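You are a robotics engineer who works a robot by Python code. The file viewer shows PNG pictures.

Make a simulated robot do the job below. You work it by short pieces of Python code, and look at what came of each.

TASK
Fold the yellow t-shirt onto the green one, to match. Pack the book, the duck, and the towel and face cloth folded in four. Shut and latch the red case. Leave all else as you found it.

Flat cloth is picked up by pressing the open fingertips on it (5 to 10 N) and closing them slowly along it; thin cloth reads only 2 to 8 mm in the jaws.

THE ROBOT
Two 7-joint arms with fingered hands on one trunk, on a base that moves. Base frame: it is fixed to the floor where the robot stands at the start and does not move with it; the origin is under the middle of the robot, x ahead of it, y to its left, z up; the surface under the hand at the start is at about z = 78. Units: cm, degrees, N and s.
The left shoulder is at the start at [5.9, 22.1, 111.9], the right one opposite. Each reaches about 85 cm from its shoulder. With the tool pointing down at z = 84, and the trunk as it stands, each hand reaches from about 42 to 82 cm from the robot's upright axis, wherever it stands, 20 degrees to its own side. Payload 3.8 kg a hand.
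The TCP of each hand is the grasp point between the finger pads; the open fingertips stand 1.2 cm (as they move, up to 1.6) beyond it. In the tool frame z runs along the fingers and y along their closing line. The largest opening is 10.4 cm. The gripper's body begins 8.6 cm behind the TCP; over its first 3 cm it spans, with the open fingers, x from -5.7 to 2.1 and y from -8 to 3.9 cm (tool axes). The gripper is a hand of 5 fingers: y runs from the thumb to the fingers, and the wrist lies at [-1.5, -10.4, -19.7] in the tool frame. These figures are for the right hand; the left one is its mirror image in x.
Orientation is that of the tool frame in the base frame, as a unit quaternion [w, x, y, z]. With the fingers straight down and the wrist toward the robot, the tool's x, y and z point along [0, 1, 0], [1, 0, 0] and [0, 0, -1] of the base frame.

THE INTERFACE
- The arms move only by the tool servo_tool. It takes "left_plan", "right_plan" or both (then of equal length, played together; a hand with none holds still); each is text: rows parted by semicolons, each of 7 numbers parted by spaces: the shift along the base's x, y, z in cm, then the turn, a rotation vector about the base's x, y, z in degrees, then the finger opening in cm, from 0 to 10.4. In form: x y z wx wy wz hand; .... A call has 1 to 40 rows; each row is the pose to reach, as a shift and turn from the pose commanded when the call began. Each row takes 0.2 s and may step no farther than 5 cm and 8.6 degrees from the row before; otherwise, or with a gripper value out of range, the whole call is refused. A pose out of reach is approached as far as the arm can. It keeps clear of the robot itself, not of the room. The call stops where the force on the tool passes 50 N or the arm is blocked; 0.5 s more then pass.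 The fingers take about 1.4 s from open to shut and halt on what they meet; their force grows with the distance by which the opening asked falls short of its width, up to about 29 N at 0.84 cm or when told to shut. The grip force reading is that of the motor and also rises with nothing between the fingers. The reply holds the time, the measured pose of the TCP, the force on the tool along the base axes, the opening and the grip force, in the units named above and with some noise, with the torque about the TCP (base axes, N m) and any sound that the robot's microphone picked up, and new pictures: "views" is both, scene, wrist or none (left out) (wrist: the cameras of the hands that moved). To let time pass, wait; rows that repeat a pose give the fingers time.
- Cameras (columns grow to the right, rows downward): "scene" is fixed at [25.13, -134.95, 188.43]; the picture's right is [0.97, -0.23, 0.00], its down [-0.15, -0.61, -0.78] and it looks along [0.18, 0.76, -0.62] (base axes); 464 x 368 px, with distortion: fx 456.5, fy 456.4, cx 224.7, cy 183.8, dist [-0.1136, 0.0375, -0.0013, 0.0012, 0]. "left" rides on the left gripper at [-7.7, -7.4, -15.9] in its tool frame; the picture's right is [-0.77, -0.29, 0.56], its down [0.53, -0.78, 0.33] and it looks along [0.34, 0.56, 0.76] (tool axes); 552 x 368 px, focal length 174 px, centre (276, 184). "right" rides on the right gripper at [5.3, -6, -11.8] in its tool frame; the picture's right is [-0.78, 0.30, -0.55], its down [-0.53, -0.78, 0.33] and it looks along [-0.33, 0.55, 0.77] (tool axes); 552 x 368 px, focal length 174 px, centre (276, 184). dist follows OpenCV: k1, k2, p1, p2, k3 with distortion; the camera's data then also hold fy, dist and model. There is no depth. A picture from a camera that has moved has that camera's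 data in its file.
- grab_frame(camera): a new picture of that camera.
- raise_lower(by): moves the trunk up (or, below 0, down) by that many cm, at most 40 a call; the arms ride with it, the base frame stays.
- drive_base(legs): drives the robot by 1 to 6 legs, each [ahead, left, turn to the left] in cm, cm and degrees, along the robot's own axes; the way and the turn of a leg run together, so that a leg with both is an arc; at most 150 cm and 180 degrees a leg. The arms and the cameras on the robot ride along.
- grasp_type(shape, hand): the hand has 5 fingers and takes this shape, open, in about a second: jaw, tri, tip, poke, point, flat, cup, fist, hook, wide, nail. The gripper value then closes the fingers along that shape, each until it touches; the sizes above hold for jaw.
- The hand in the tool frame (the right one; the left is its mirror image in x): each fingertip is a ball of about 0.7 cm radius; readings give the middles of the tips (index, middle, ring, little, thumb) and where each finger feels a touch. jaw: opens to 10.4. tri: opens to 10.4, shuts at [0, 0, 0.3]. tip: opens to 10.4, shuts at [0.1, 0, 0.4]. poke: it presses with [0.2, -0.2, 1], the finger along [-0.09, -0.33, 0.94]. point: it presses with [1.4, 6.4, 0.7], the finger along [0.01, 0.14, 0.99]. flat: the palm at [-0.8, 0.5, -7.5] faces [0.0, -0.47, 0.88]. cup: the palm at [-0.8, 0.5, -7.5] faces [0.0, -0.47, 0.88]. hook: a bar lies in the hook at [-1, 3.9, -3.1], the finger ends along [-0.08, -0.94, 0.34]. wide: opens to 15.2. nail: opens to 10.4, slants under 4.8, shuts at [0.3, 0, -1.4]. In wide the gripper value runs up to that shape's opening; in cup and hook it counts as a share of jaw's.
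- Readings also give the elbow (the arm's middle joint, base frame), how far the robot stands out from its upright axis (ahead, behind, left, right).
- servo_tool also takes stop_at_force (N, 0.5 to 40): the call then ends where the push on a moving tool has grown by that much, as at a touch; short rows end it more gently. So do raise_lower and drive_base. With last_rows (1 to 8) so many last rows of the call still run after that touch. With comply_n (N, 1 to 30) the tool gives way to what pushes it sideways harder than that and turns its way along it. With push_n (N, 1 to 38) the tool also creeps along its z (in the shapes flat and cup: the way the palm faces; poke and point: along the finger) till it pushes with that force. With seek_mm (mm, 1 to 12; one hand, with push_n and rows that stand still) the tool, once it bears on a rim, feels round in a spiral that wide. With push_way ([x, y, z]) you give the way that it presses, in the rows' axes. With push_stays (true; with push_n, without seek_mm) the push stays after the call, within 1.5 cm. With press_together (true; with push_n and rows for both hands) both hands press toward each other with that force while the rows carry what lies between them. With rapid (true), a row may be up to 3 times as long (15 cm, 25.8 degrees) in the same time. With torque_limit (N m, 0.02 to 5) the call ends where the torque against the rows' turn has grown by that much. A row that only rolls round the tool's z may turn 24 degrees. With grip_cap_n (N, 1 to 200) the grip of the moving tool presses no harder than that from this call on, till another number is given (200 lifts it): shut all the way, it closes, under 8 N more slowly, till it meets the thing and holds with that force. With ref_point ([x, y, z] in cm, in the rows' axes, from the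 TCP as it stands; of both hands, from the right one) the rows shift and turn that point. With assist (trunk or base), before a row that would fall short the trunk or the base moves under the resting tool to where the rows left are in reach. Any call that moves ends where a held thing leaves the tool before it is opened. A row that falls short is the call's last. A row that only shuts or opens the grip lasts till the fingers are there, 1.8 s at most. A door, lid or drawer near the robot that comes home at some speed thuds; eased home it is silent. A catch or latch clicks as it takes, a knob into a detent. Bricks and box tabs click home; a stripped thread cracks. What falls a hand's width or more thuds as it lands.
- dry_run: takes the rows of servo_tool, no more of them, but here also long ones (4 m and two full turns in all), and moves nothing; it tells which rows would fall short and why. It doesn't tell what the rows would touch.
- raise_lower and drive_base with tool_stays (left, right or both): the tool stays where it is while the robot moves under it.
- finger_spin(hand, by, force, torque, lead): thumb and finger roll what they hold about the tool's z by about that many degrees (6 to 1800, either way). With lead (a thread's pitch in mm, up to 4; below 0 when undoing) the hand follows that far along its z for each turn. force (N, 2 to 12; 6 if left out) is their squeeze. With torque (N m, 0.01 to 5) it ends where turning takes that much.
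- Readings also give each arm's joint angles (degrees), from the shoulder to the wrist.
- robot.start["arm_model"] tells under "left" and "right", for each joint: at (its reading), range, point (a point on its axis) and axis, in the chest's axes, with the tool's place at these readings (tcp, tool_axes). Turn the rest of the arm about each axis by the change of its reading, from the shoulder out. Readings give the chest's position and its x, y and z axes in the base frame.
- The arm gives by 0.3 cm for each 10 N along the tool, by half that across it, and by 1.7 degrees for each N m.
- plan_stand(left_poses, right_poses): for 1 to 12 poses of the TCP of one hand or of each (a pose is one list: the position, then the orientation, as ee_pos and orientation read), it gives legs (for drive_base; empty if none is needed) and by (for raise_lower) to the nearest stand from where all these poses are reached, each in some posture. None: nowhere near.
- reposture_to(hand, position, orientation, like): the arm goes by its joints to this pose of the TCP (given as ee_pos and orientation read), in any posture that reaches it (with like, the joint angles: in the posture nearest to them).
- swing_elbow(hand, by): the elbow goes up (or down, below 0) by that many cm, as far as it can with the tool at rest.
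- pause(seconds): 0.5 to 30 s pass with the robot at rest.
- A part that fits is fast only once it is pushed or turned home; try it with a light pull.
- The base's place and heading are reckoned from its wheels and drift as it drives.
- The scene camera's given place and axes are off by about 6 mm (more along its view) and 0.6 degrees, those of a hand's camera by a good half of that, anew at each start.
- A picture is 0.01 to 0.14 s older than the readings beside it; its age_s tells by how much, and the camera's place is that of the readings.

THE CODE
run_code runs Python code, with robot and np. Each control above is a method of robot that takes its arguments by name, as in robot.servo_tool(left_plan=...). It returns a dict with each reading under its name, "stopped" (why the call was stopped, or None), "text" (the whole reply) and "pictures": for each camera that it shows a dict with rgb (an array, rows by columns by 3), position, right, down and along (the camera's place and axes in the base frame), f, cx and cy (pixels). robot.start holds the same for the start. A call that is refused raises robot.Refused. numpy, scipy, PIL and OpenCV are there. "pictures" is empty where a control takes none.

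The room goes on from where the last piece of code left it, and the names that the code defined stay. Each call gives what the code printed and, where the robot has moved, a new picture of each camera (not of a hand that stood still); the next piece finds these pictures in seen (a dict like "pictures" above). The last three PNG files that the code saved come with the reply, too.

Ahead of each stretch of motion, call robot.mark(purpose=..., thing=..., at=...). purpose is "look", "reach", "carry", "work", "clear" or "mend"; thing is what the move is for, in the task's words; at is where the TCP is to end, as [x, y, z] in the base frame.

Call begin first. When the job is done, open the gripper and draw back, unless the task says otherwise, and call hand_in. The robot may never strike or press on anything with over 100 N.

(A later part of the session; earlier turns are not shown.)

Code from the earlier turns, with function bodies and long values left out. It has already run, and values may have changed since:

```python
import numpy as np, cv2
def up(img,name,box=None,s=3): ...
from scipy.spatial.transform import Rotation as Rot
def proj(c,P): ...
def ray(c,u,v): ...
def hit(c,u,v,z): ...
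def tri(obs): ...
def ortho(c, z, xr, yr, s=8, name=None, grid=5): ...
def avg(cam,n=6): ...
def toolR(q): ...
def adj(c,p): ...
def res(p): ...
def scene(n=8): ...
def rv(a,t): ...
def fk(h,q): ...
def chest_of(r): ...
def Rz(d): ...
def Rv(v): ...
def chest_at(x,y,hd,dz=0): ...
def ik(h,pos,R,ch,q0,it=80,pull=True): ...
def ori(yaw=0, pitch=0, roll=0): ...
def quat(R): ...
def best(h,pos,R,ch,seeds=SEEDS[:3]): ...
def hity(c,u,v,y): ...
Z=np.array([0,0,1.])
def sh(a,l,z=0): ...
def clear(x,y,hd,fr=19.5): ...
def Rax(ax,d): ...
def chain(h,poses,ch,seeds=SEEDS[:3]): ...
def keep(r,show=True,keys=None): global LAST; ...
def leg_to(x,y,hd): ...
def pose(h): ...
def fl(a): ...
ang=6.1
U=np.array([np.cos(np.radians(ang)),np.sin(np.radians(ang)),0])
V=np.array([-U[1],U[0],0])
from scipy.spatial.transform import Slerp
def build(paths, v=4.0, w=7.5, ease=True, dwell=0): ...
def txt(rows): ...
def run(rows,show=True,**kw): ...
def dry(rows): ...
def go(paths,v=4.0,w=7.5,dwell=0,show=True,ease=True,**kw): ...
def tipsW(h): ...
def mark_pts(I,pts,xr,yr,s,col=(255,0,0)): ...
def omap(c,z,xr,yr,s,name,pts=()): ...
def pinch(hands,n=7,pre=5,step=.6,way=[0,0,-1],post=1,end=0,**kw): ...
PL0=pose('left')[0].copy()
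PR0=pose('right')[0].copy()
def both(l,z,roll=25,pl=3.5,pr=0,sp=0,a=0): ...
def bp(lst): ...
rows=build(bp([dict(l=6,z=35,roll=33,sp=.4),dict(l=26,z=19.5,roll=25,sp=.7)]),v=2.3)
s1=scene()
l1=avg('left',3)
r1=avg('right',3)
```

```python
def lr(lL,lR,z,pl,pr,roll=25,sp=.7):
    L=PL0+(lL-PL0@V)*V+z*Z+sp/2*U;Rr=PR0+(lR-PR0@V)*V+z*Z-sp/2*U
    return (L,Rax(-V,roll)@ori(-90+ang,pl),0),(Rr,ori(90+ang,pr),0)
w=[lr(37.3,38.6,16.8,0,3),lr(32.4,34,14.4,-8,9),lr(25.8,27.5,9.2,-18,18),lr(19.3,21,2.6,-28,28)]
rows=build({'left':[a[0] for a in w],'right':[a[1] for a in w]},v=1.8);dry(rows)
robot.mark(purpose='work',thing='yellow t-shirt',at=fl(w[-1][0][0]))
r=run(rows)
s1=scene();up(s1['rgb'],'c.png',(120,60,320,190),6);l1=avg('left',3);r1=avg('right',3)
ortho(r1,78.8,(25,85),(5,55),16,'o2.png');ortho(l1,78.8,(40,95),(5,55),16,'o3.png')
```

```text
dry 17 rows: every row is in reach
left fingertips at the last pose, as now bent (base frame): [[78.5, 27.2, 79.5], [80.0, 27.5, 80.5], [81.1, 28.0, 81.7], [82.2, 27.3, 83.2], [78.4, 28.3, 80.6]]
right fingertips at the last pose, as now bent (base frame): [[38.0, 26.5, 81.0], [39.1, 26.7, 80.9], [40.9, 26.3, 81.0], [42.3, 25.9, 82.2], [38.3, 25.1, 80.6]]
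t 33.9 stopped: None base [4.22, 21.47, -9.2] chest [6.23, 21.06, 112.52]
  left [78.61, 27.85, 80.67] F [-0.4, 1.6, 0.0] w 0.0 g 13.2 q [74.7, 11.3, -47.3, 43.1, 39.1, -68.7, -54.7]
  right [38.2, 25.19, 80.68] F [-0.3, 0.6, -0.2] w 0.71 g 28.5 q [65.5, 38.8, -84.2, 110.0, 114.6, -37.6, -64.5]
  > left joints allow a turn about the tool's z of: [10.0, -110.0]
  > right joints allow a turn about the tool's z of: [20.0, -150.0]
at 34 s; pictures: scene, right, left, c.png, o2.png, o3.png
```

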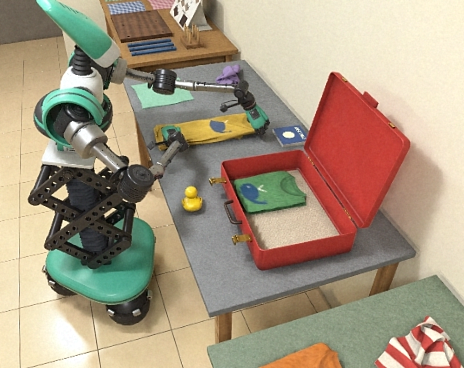

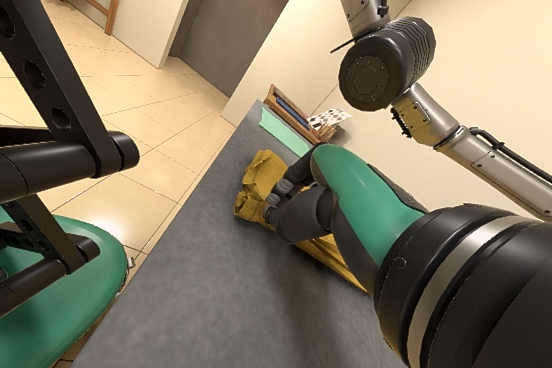

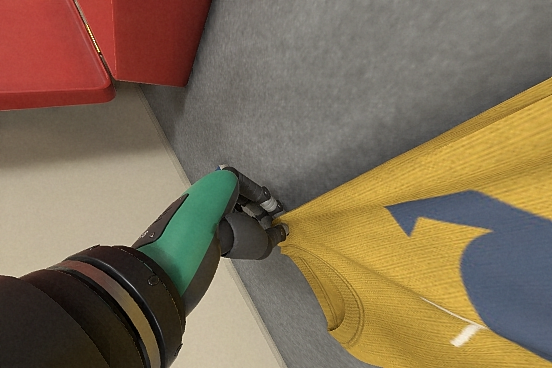

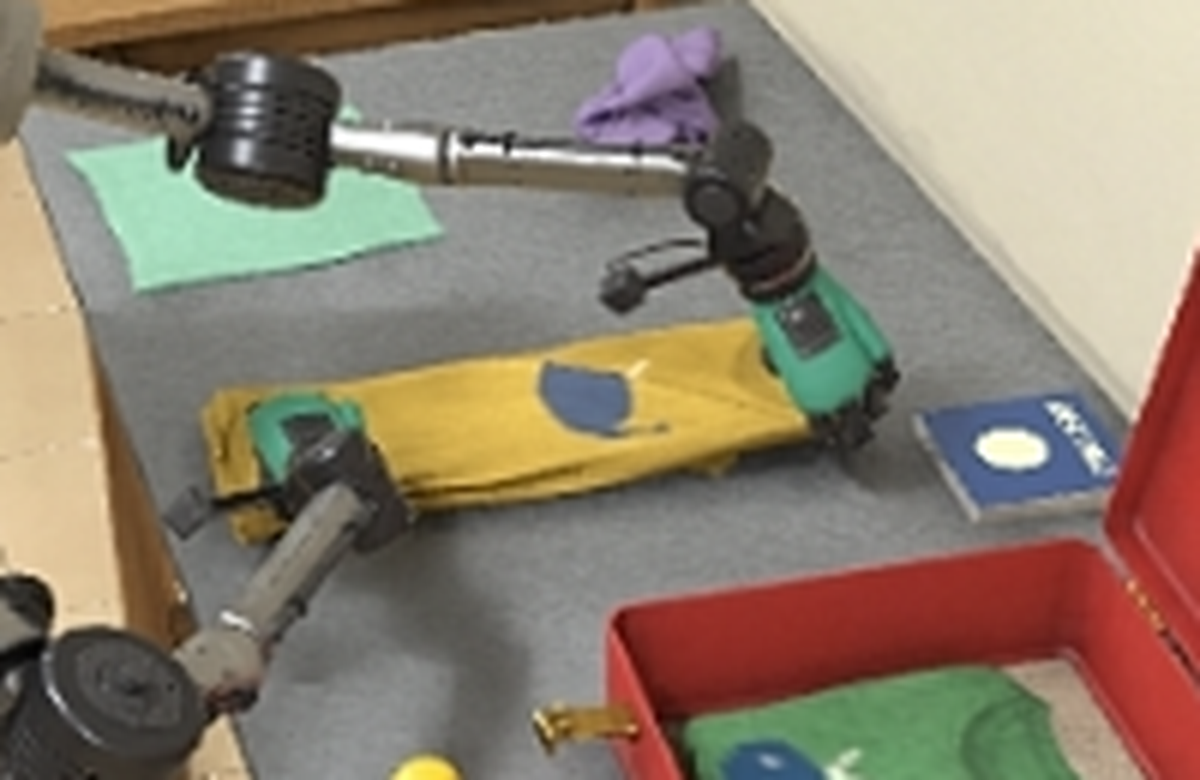

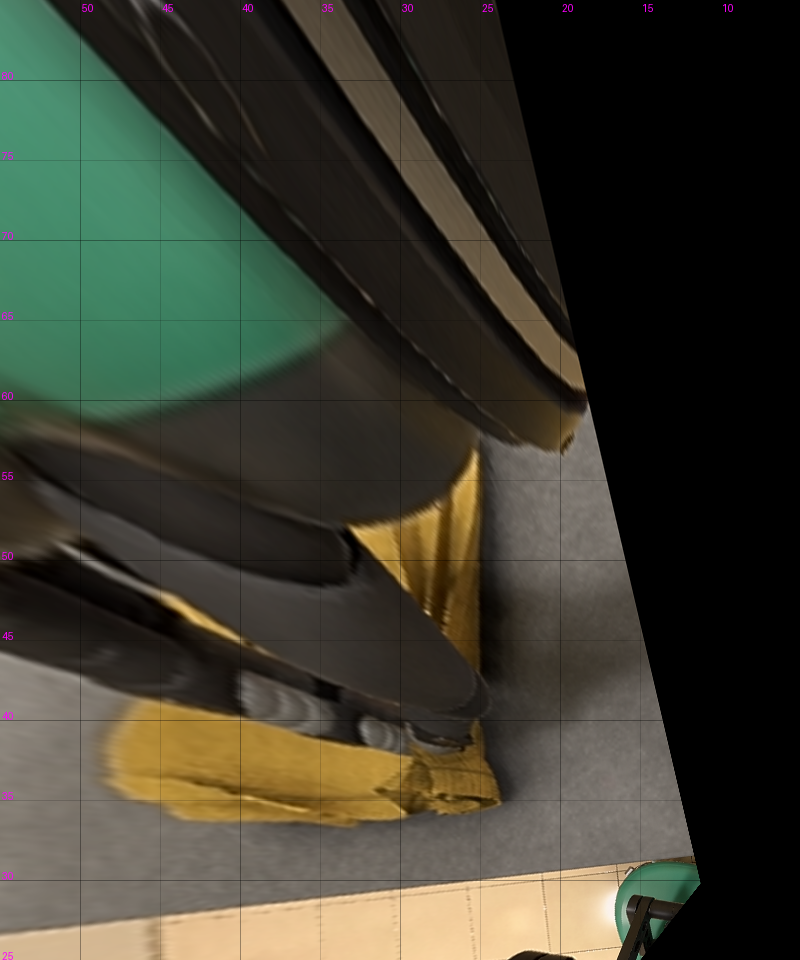

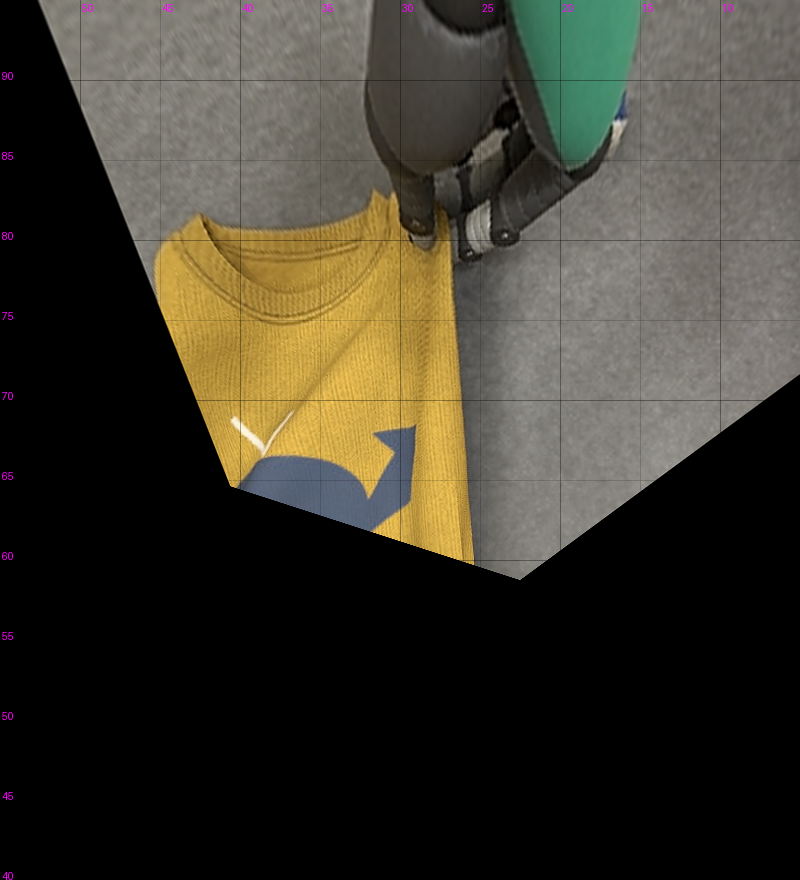

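```python
ortho(s1,79.5,(25,90),(10,60),18,'o1.png');up(r1['rgb'],'b.png',(210,130,390,310),6);up(l1['rgb'],'a.png',(240,150,552,368),4)
```

```text
at 34 s; pictures: o1.png, b.png, a.png
```

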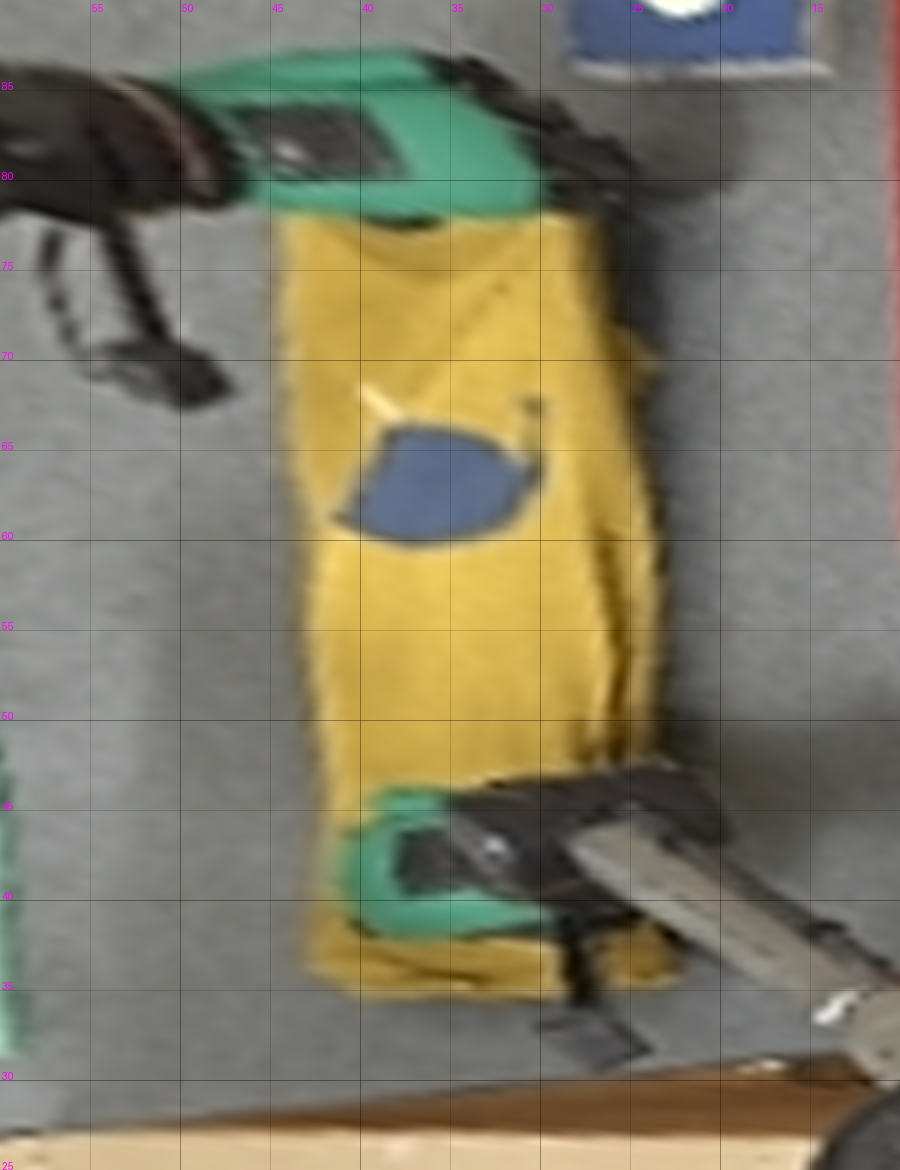

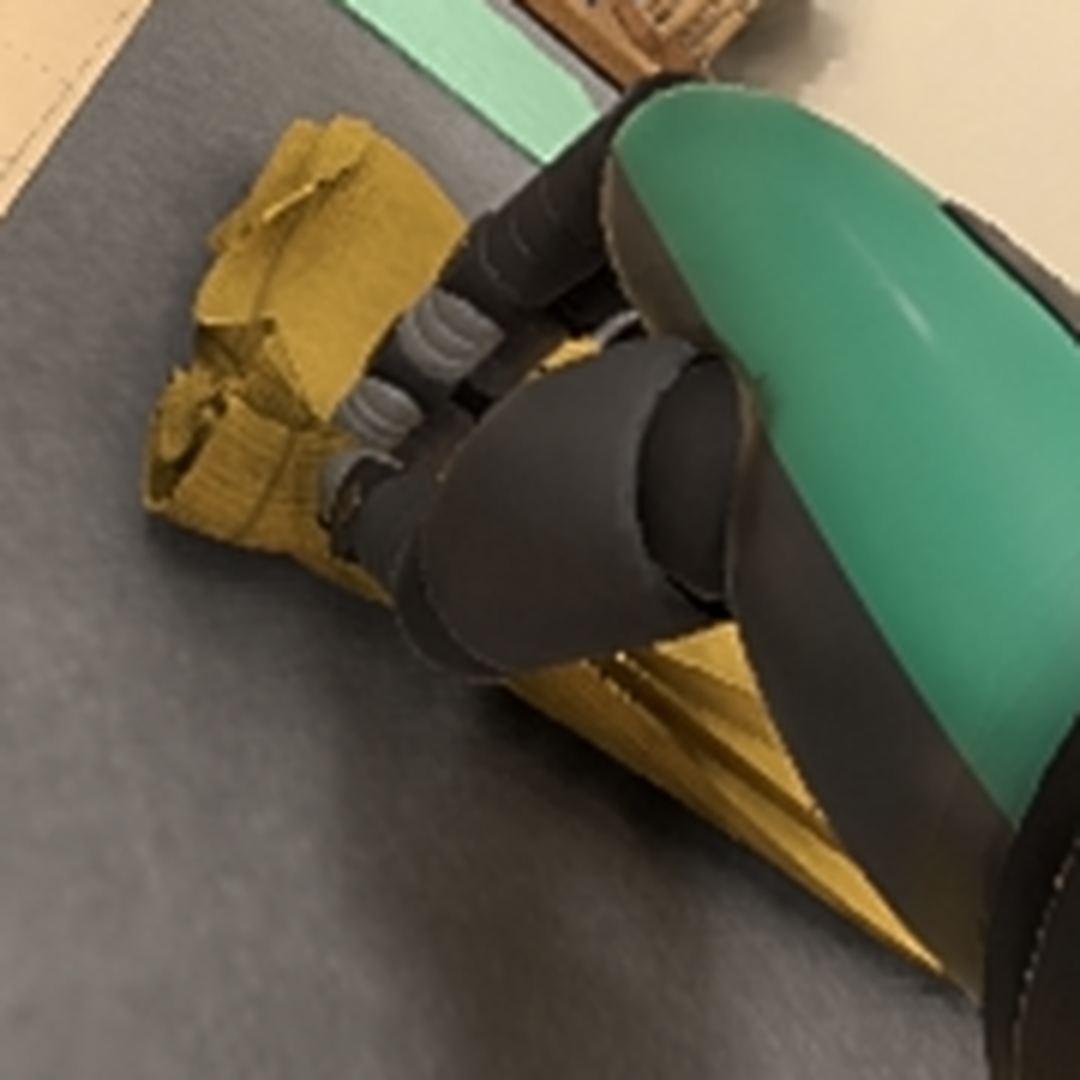

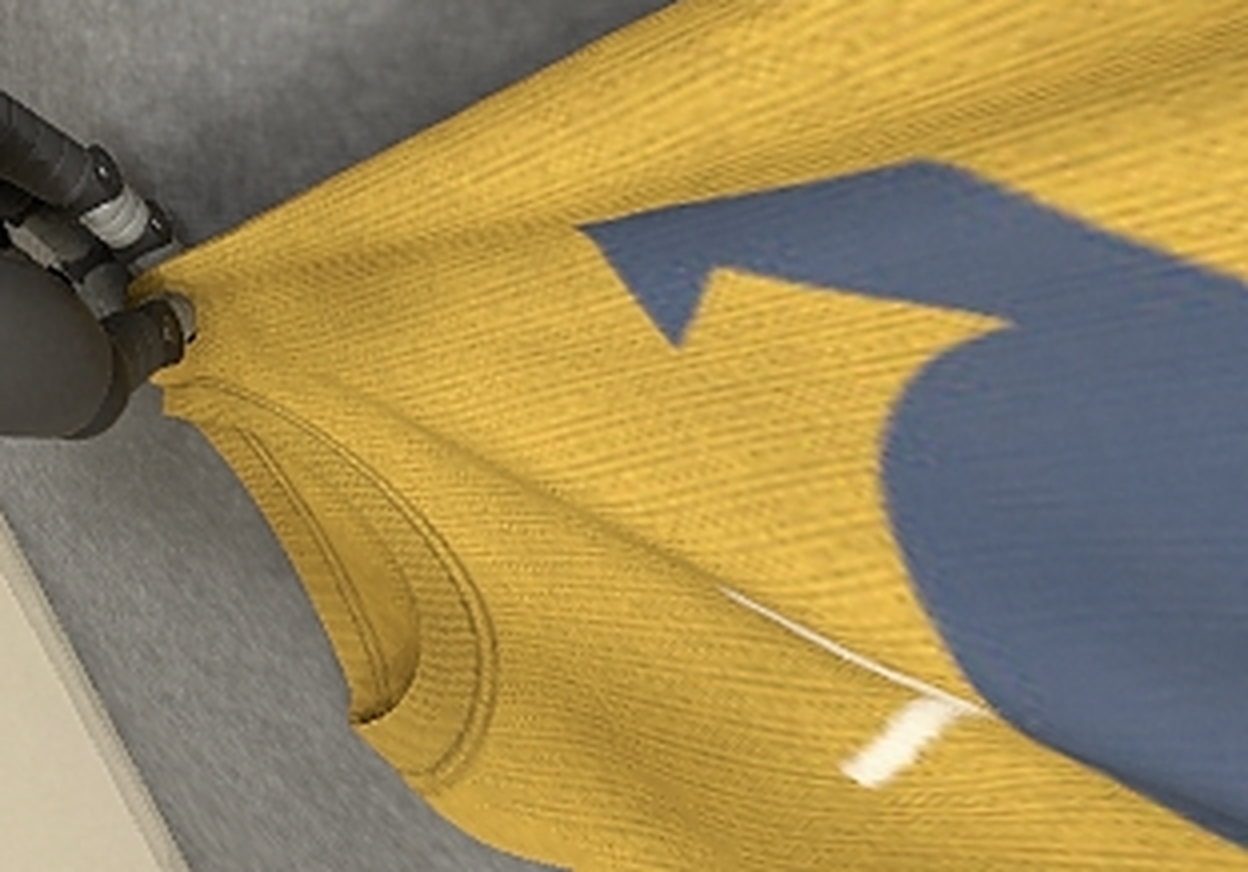

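```python
def pair(c,hd,lL,lR,yo=20,ro=6,p=1.5,roR=None,pR=None,yoR=None):
    v=Rz(hd)@np.array([0,1.,0])
    return (np.array(c)+lL*v,ori(hd-yo,p,-ro)),(np.array(c)+lR*v,ori(hd+(yo if yoR is None else yoR),p if pR is None else pR,ro if roR is None else roR))
a,b=pair([57.6,33.2,80],3.7,5.2,-6.3);print(a[1][:,2],b[1][:,2])
for yo,ro,lL,lR in [(20,6,5.2,-6.3),(15,8,5.2,-6.8),(10,10,5.5,-6.8),(25,0,5.2,-6.5),(10,5,6,-7),(0,10,6,-7)]:
    a,b=pair([57.6,33.2,80],3.7,lL,lR,yo,ro)
    rows=build({'left':[(a[0]+[5,3,8],a[1],5),(a[0],a[1],5)],'right':[(b[0]+[-5,-3,8],b[1],5),(b[0],b[1],5)]})
    print(yo,ro,lL,lR,robot.dry_run(**{h+'_plan':txt(x) for h,x in rows.items()})['text'].split('left fingertips')[0])
```

```text
[-0.00435052 -0.10763372 -0.9941811 ] [-0.01817704  0.10617693 -0.9941811 ]
20 6 5.2 -6.3 every row is in reach

15 8 5.2 -6.8 every row is in reach

10 10 5.5 -6.8 every row is in reach

25 0 5.2 -6.5 every row is in reach

10 5 6 -7 every row is in reach

0 10 6 -7 every row is in reach
at 34 s; pictures: scene
```

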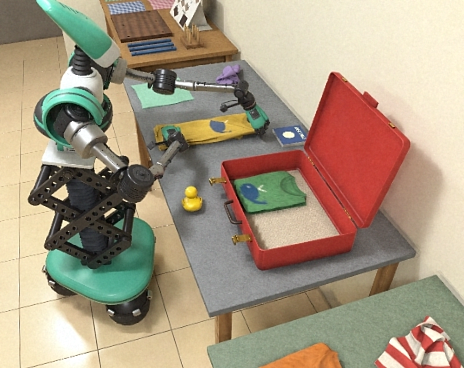

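```python
pl,Rl=pose('left');pr,Rr=pose('right')
pl2=pl-1.6*V-.2*Z;pr2=pr-1.8*V-.3*Z
robot.mark(purpose='work',thing='yellow t-shirt',at=fl(pl2))
go({'left':[(pl2,Rl,0)],'right':[(pr2,Rr,0)]},v=1,show=False)
robot.mark(purpose='clear',thing='yellow t-shirt',at=fl(pl2-2.5*V+6*Z))
go({'left':[(pl2,Rl,2.4)],'right':[(pr2,Rr,2.4)]},ease=False,show=False)
r=go({'left':[(pl2-1.2*V+1.5*Z,Rl,3),(pl2-2.5*V+6*Z,Rl,3.6)],'right':[(pr2-1.2*V+1.5*Z,Rr,3),(pr2-2.5*V+6*Z,Rr,3.6)]},v=1.6)
s1=scene();up(s1['rgb'],'c.png',(120,60,320,190),6)
```

```text
t 37.6 stopped: None base [4.22, 21.47, -9.2] chest [6.18, 21.06, 112.58]
  left [79.09, 23.75, 86.55] F [0.2, 1.3, 0.2] w 3.56 g 0.0 q [82.5, 4.6, -46.8, 36.1, 38.4, -72.3, -54.1]
  right [38.67, 20.95, 86.41] F [-0.7, 0.2, -0.3] w 3.61 g 0.0 q [69.2, 46.8, -78.9, 115.9, 119.9, -43.4, -62.6]
  > left joints allow a turn about the tool's z of: [0.0, -110.0]
  > right joints allow a turn about the tool's z of: [20.0, -150.0]
at 38 s; pictures: scene, right, left, c.png
```

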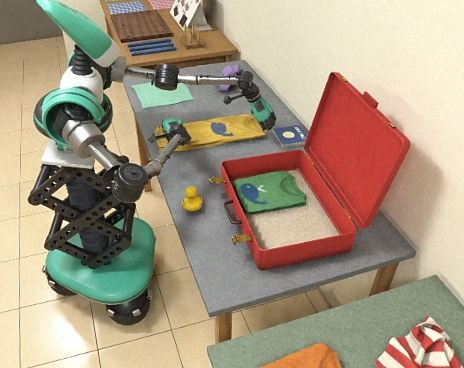

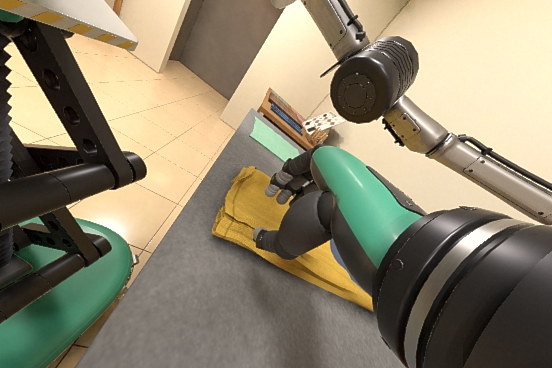

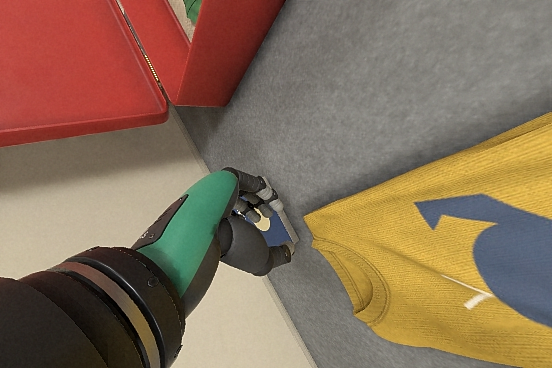

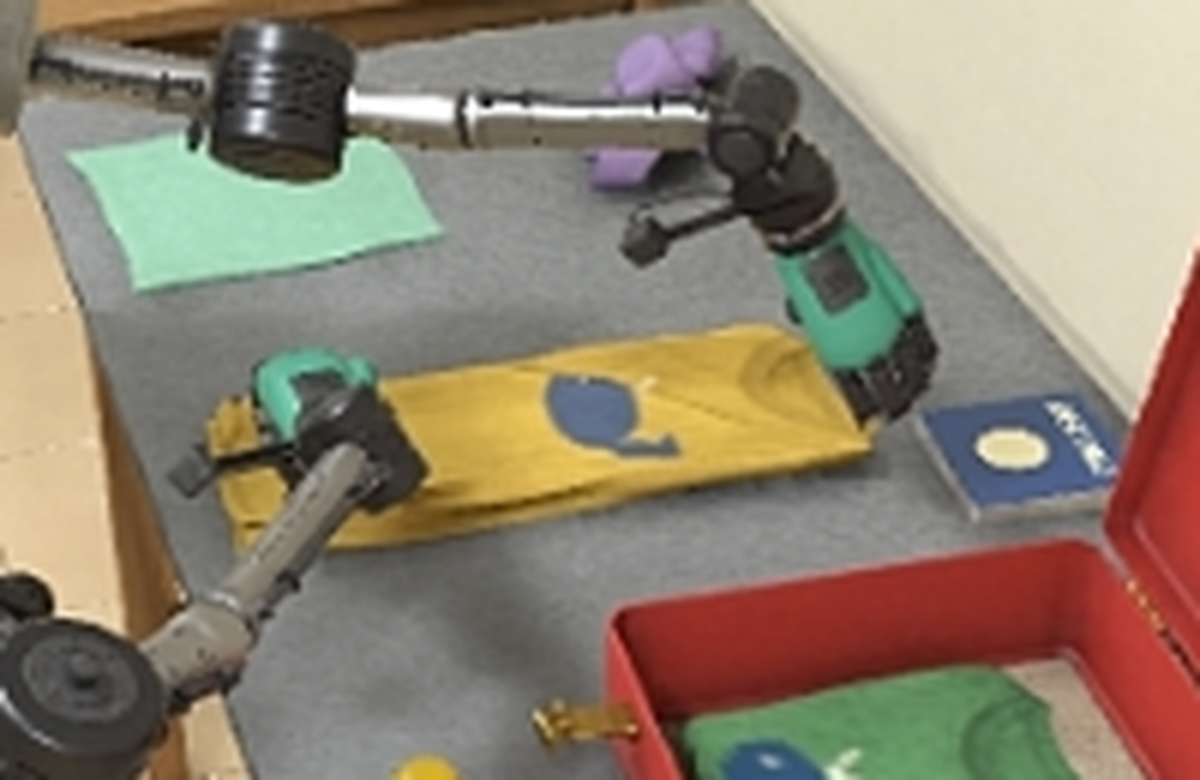

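```python
a,b=pair([58,32.5,87.5],3.7,5.8,-7,15,8)
def mid(R0,R1,t): return Slerp([0,1],Rot.from_matrix([R0,R1]))(t).as_matrix()
rows=build({'left':[([68,37,90],mid(Rl,a[1],.5),4.5),(a[0],a[1],5)],'right':[([49,21,89],mid(Rr,b[1],.5),4.5),(b[0],b[1],5)]});dry(rows)
robot.mark(purpose='reach',thing='yellow t-shirt',at=fl(a[0]))
r=run(rows)
s1=scene();l1=avg('left',3);r1=avg('right',3)
ortho(s1,79.3,(25,90),(10,60),16,'o1.png');ortho(r1,79.3,(25,90),(10,60),16,'o2.png');ortho(l1,79.3,(25,90),(10,60),16,'o3.png')
```

```text
dry 12 rows: every row is in reach
left fingertips at the last pose, as now bent (base frame): [[60.0, 37.2, 87.2], [60.3, 38.9, 86.9], [60.7, 40.5, 87.1], [61.2, 42.1, 88.1], [55.1, 38.8, 87.1]]
right fingertips at the last pose, as now bent (base frame): [[60.6, 26.9, 87.3], [61.2, 25.4, 87.0], [61.8, 23.7, 87.2], [62.5, 22.2, 88.2], [56.0, 24.7, 87.2]]
t 40.5 stopped: None base [4.22, 21.47, -9.2] chest [6.2, 21.06, 112.54]
  left [57.62, 38.39, 87.54] F [0.4, 0.2, 0.4] w 4.88 g 0.0 q [20.6, 47.6, -5.5, 123.8, 44.2, -80.5, 30.1]
  right [58.5, 25.53, 87.5] F [-0.5, 0.1, -0.1] w 4.85 g 0.1 q [95.5, 15.5, -93.4, 91.7, 57.7, -56.3, 60.3]
  > left joints allow a turn about the tool's z of: [200.0, -130.0]
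  > right joints allow a turn about the tool's z of: [100.0, -100.0]
at 40 s; pictures: scene, right, left, o1.png, o2.png, o3.png
```

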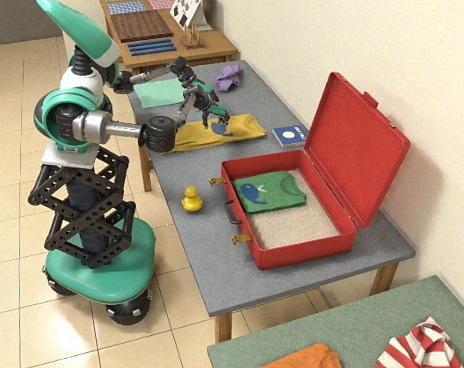

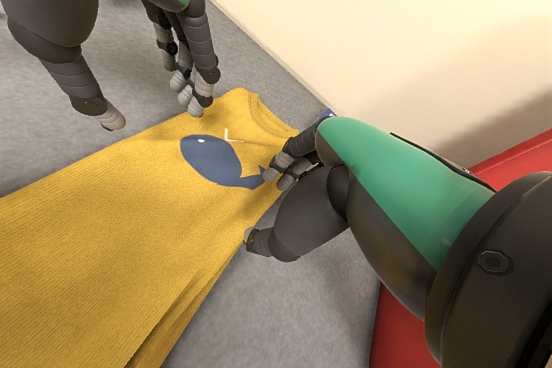

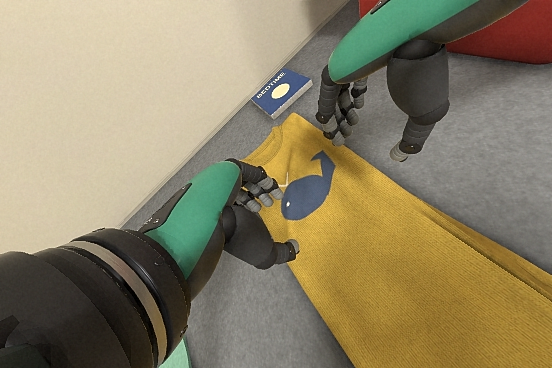

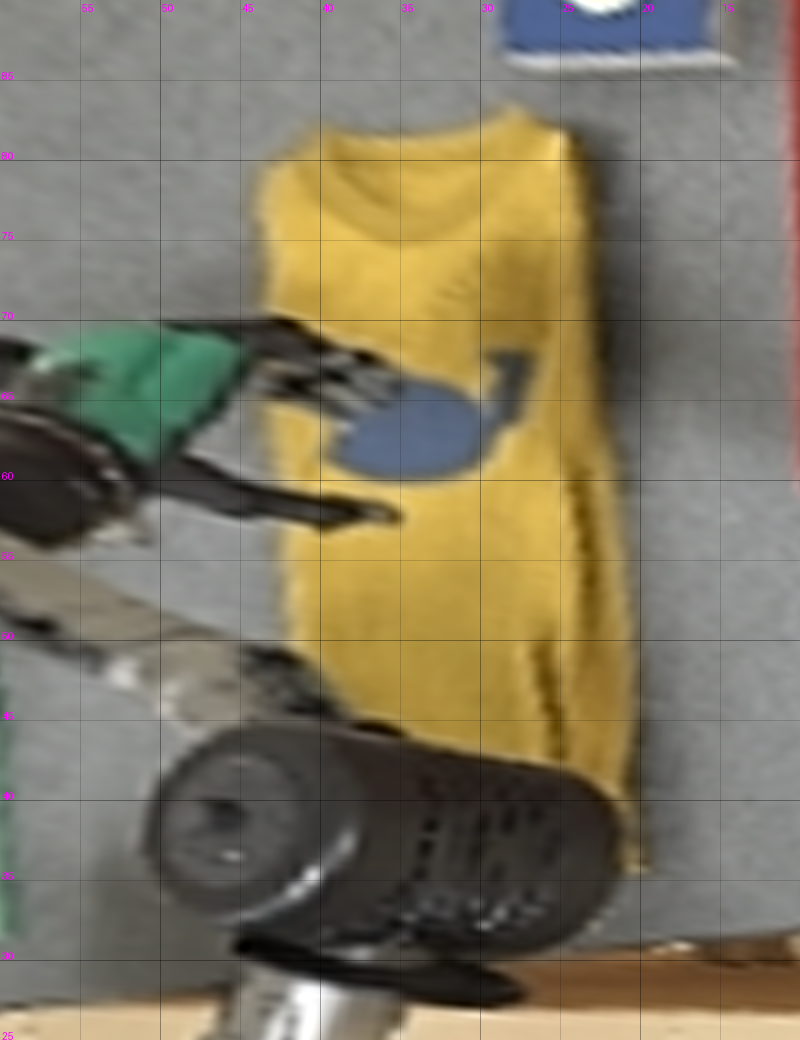

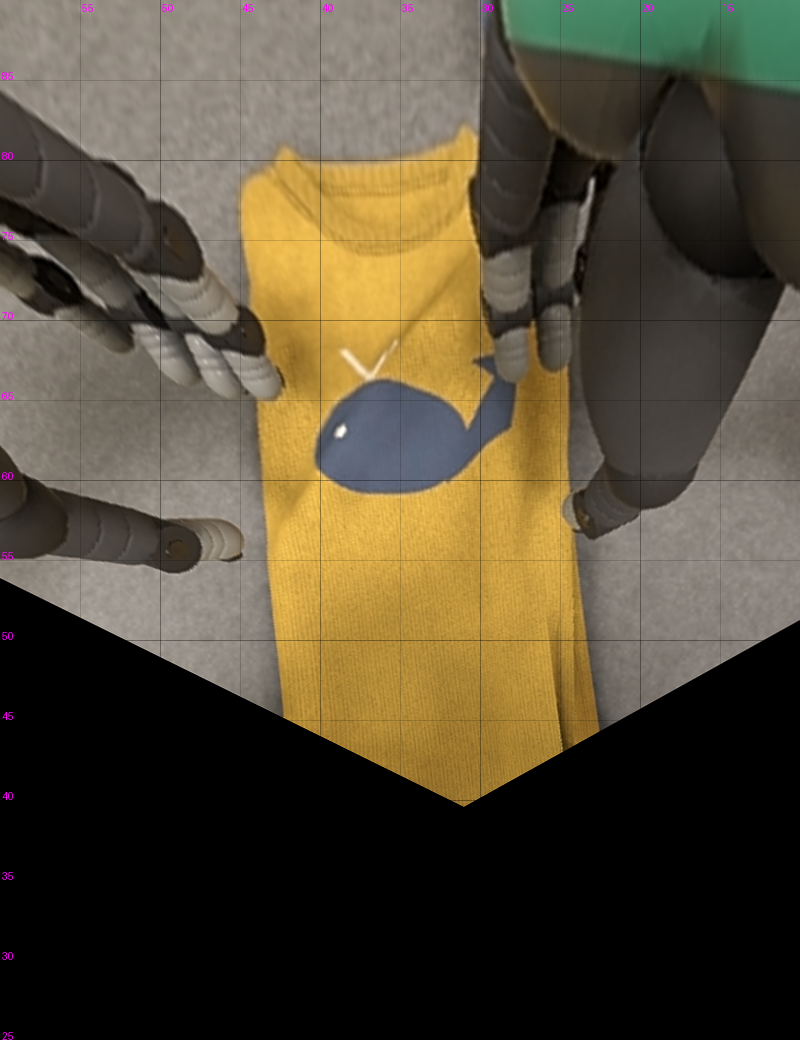

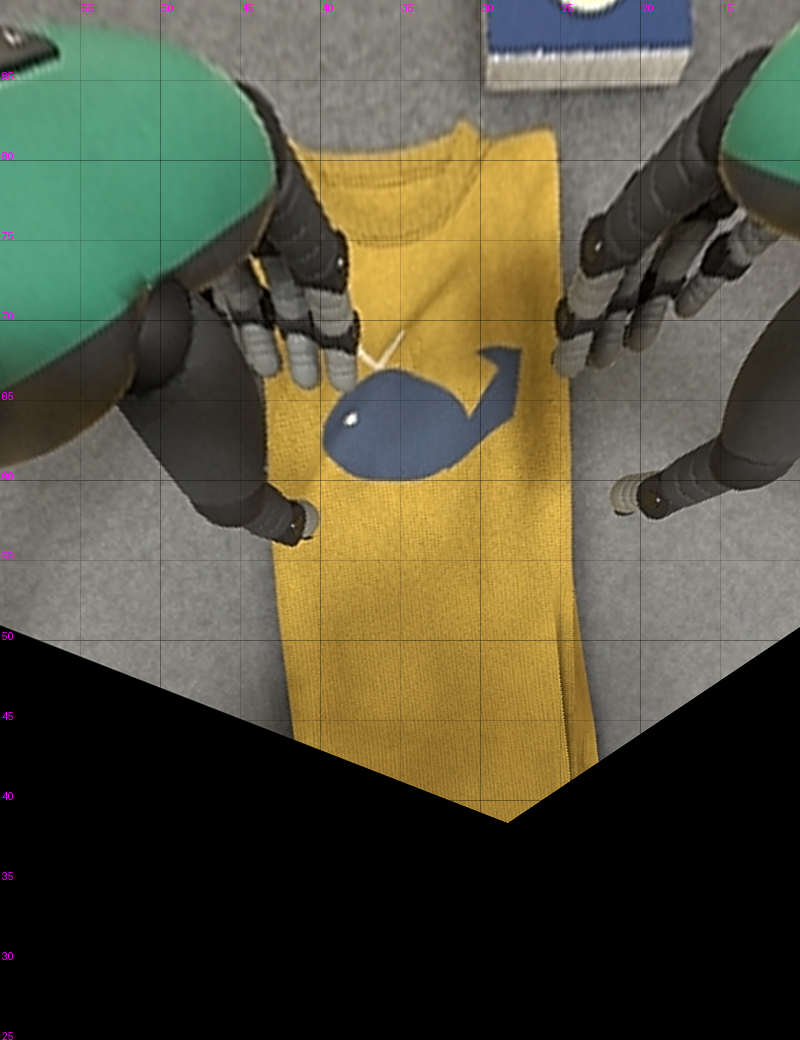

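```python
CM=np.array([57.4,33.8,80.6])
a,b=pair(CM,4.5,5.3,-6.3,14,8,2.5)
robot.mark(purpose='reach',thing='yellow t-shirt',at=fl(a[0]-[0,0,1]))
go({'left':[(a[0],a[1],5)],'right':[(b[0],b[1],5)]},v=2.5,show=False)
r=pinch(['left','right'],pre=6)
l1=avg('left',3);r1=avg('right',3);s1=scene()
up(l1['rgb'],'a.png',(180,60,480,330),4);up(r1['rgb'],'b.png',(80,60,380,330),4);up(s1['rgb'],'c.png',(120,60,320,190),6)
```

```text
t 47.7 stopped: None base [4.22, 21.47, -9.2] chest [6.06, 21.04, 112.67]
  left [57.02, 38.98, 79.1] F [2.4, -1.6, 7.8] w 0.74 g 29.2 q [8.1, 45.0, -6.3, 120.7, 35.2, -66.5, 29.1]
  right [57.92, 27.53, 79.14] F [1.8, 1.4, 6.4] w 0.83 g 29.2 q [86.7, 11.4, -98.2, 86.7, 44.7, -50.3, 66.9]
  > left_mean force: [1.44, -0.25, 5.34]
  > right_mean force: [0.95, 0.66, 5.33]
  > left joints allow a turn about the tool's z of: [200.0, -70.0]
  > right joints allow a turn about the tool's z of: [90.0, -30.0]
at 48 s; pictures: scene, right, left, a.png, b.png, c.png
```

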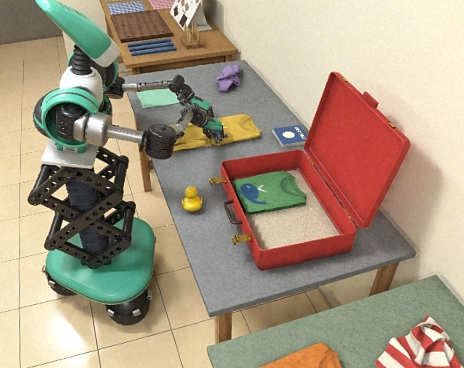

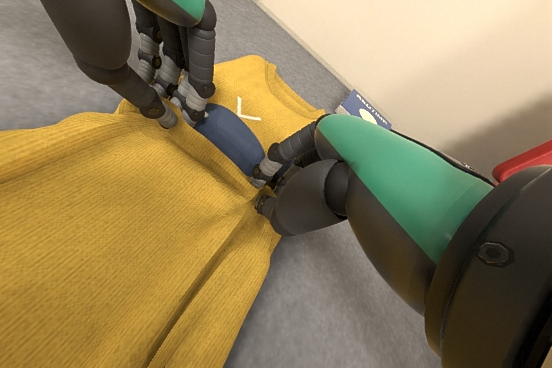

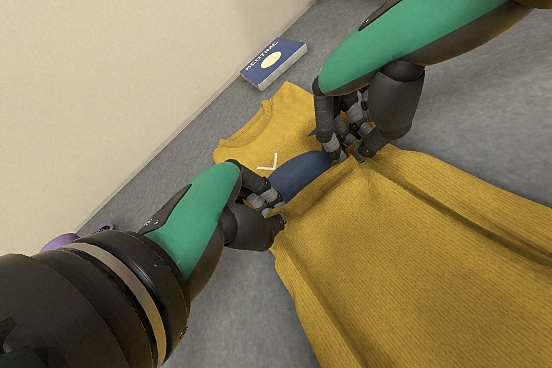

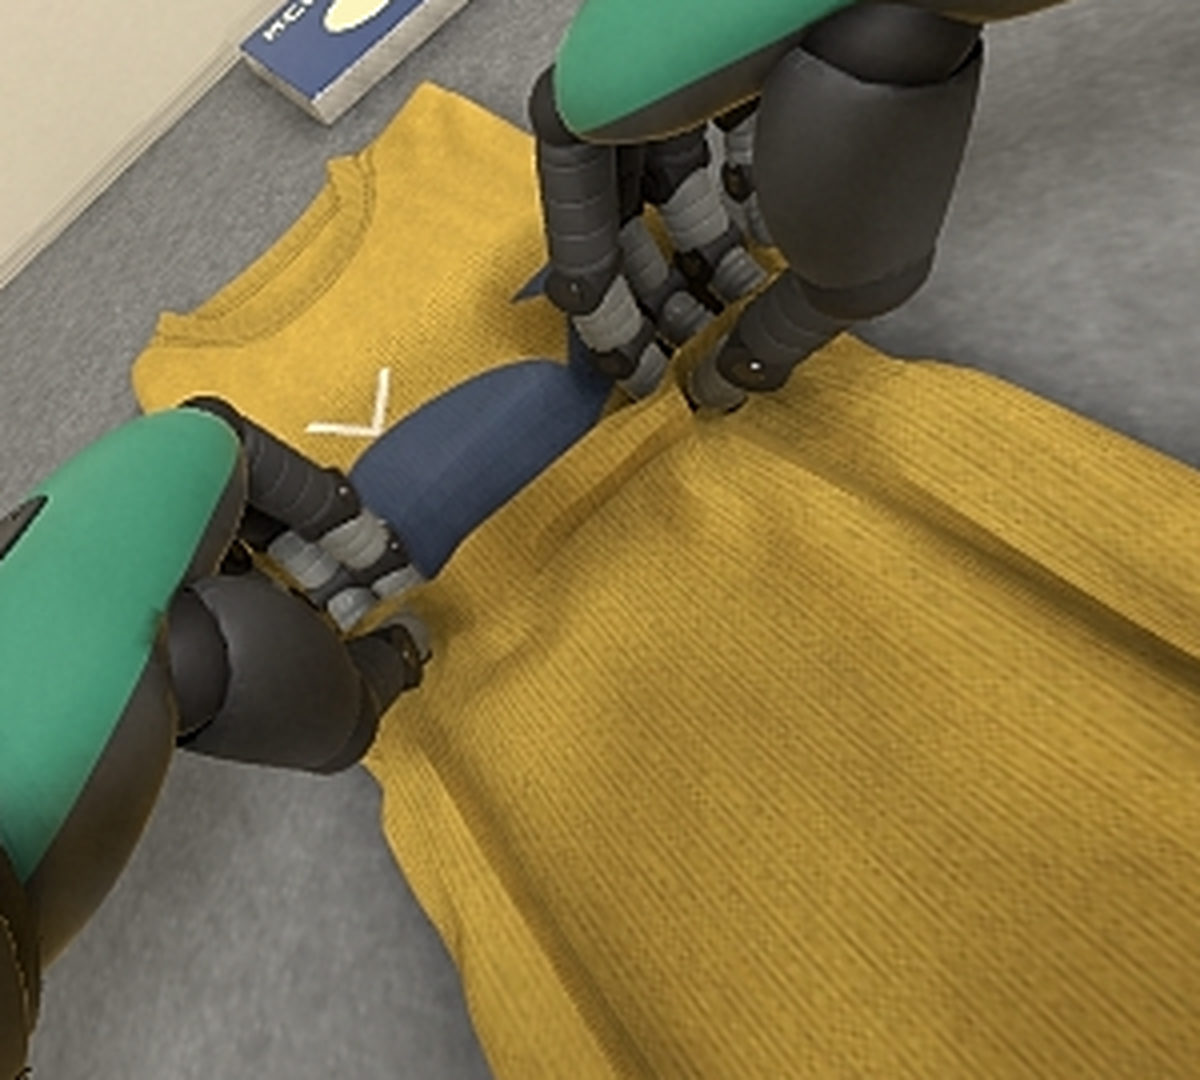

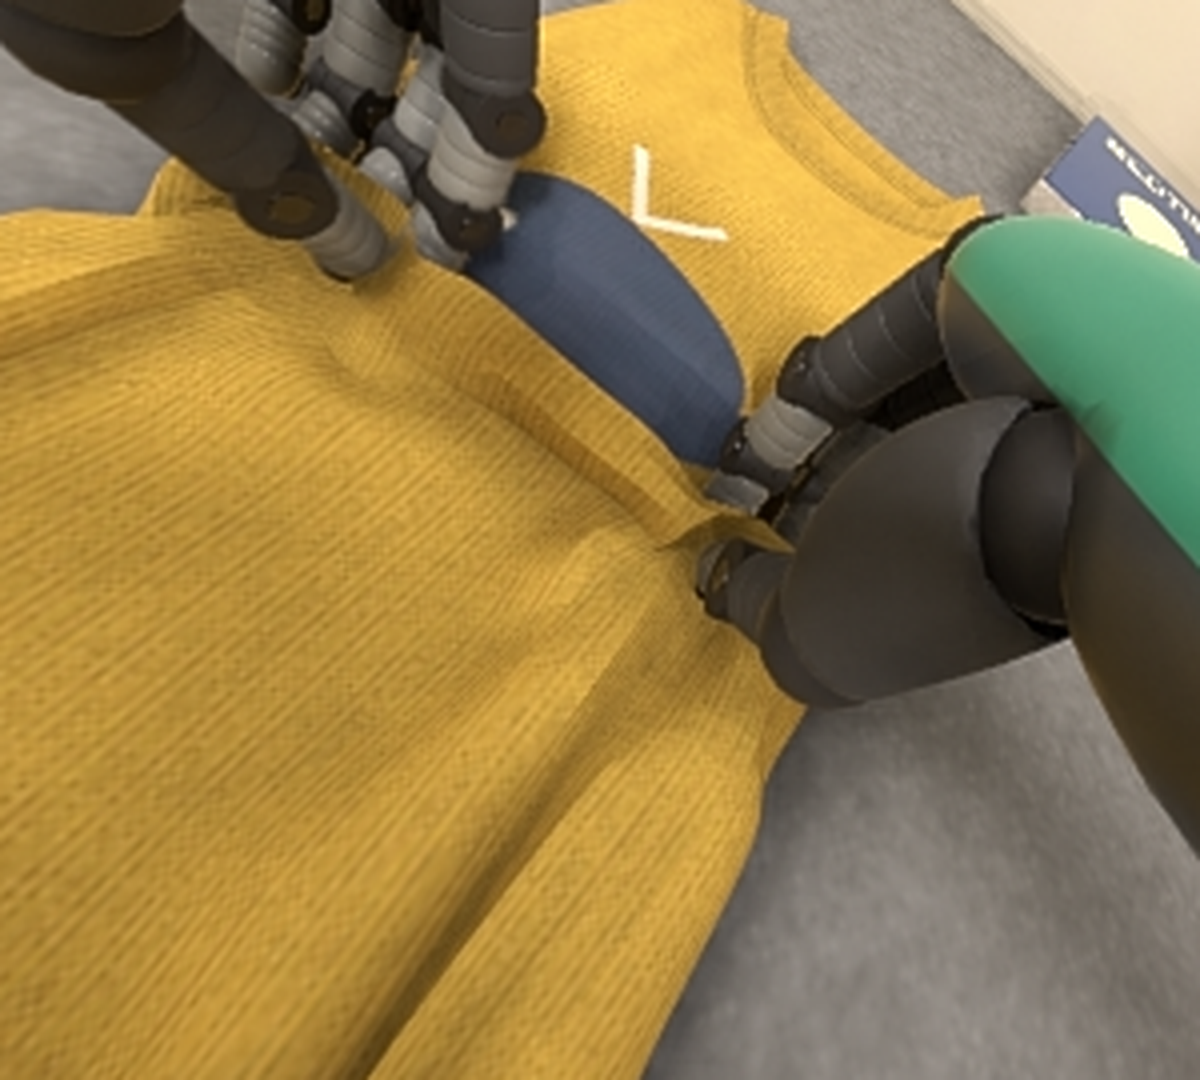

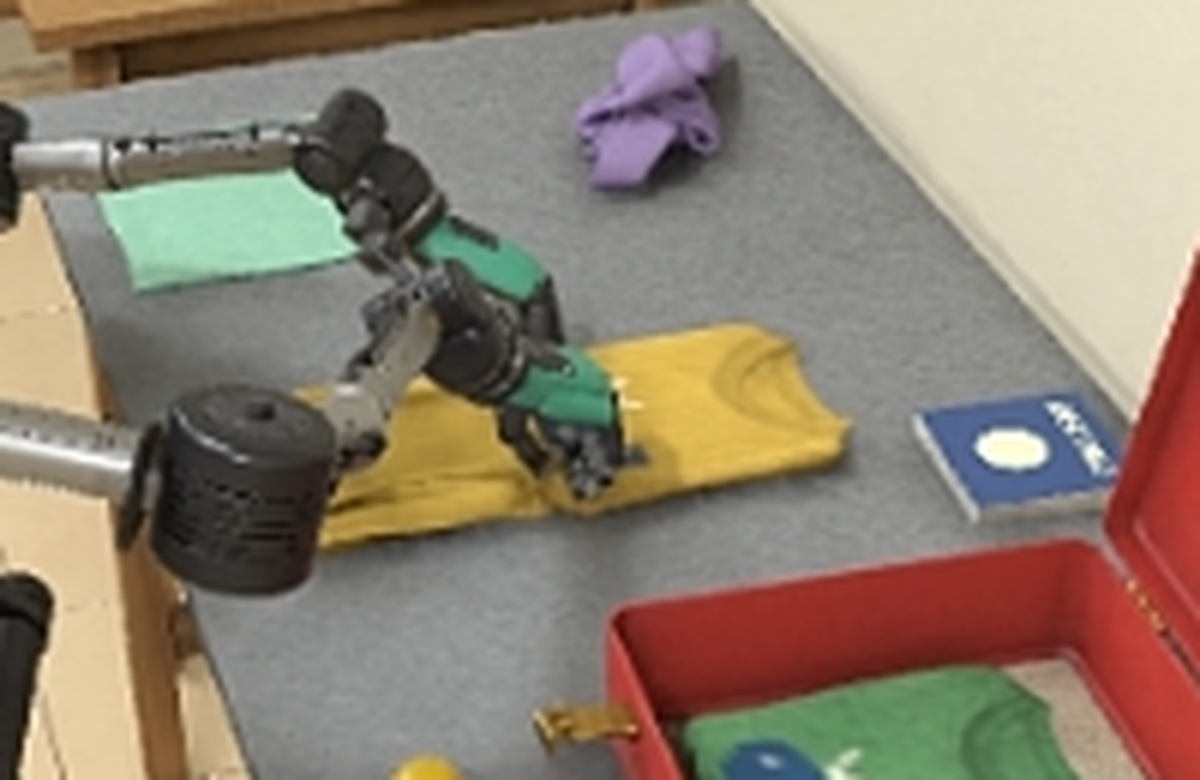

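```python
def pp(c,hd,p=2.5,yo=14,ro=8,lL=5.3,lR=-6.3,**k):
    a,b=pair(c,hd,lL,lR,yo,ro,p,**k);return (a[0],a[1],0),(b[0],b[1],0)
def two(w): return {'left':[a[0] for a in w],'right':[a[1] for a in w]}
w=[pp([57.4,33.8,101],4.5,5,lL=5.4,lR=-6.4),pp([58,32,113],2,15,lL=5.5,lR=-6.5)]
rows=build(two(w),v=2.5);dry(rows)
robot.mark(purpose='work',thing='yellow t-shirt',at=fl(w[-1][0][0]))
r=run(rows)
s1=scene();up(s1['rgb'],'c.png',(120,30,320,190),6)
```

```text
dry 15 rows: every row is in reach
left fingertips at the last pose, as now bent (base frame): [[59.0, 36.6, 112.5], [59.1, 38.5, 112.3], [59.0, 40.1, 112.3], [59.2, 41.7, 113.3], [57.8, 37.6, 112.7]]
right fingertips at the last pose, as now bent (base frame): [[59.2, 26.3, 112.6], [59.7, 24.8, 112.5], [59.3, 23.0, 112.5], [59.9, 21.4, 113.5], [58.1, 25.2, 112.6]]
t 52.1 stopped: None base [4.22, 21.47, -9.2] chest [6.18, 21.08, 112.6]
  left [57.72, 37.56, 112.55] F [0.2, -2.0, -0.2] w 0.35 g 28.9 q [60.5, 48.8, -7.6, 123.3, 58.1, -100.9, 35.4]
  right [58.14, 25.52, 112.59] F [-0.5, 2.8, -0.5] w 0.44 g 29.1 q [113.2, 17.5, -76.6, 96.1, 66.1, -70.4, 60.2]
  > left joints allow a turn about the tool's z of: [190.0, -150.0]
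  > right joints allow a turn about the tool's z of: [110.0, -120.0]
at 53 s; pictures: scene, right, left, c.png
```

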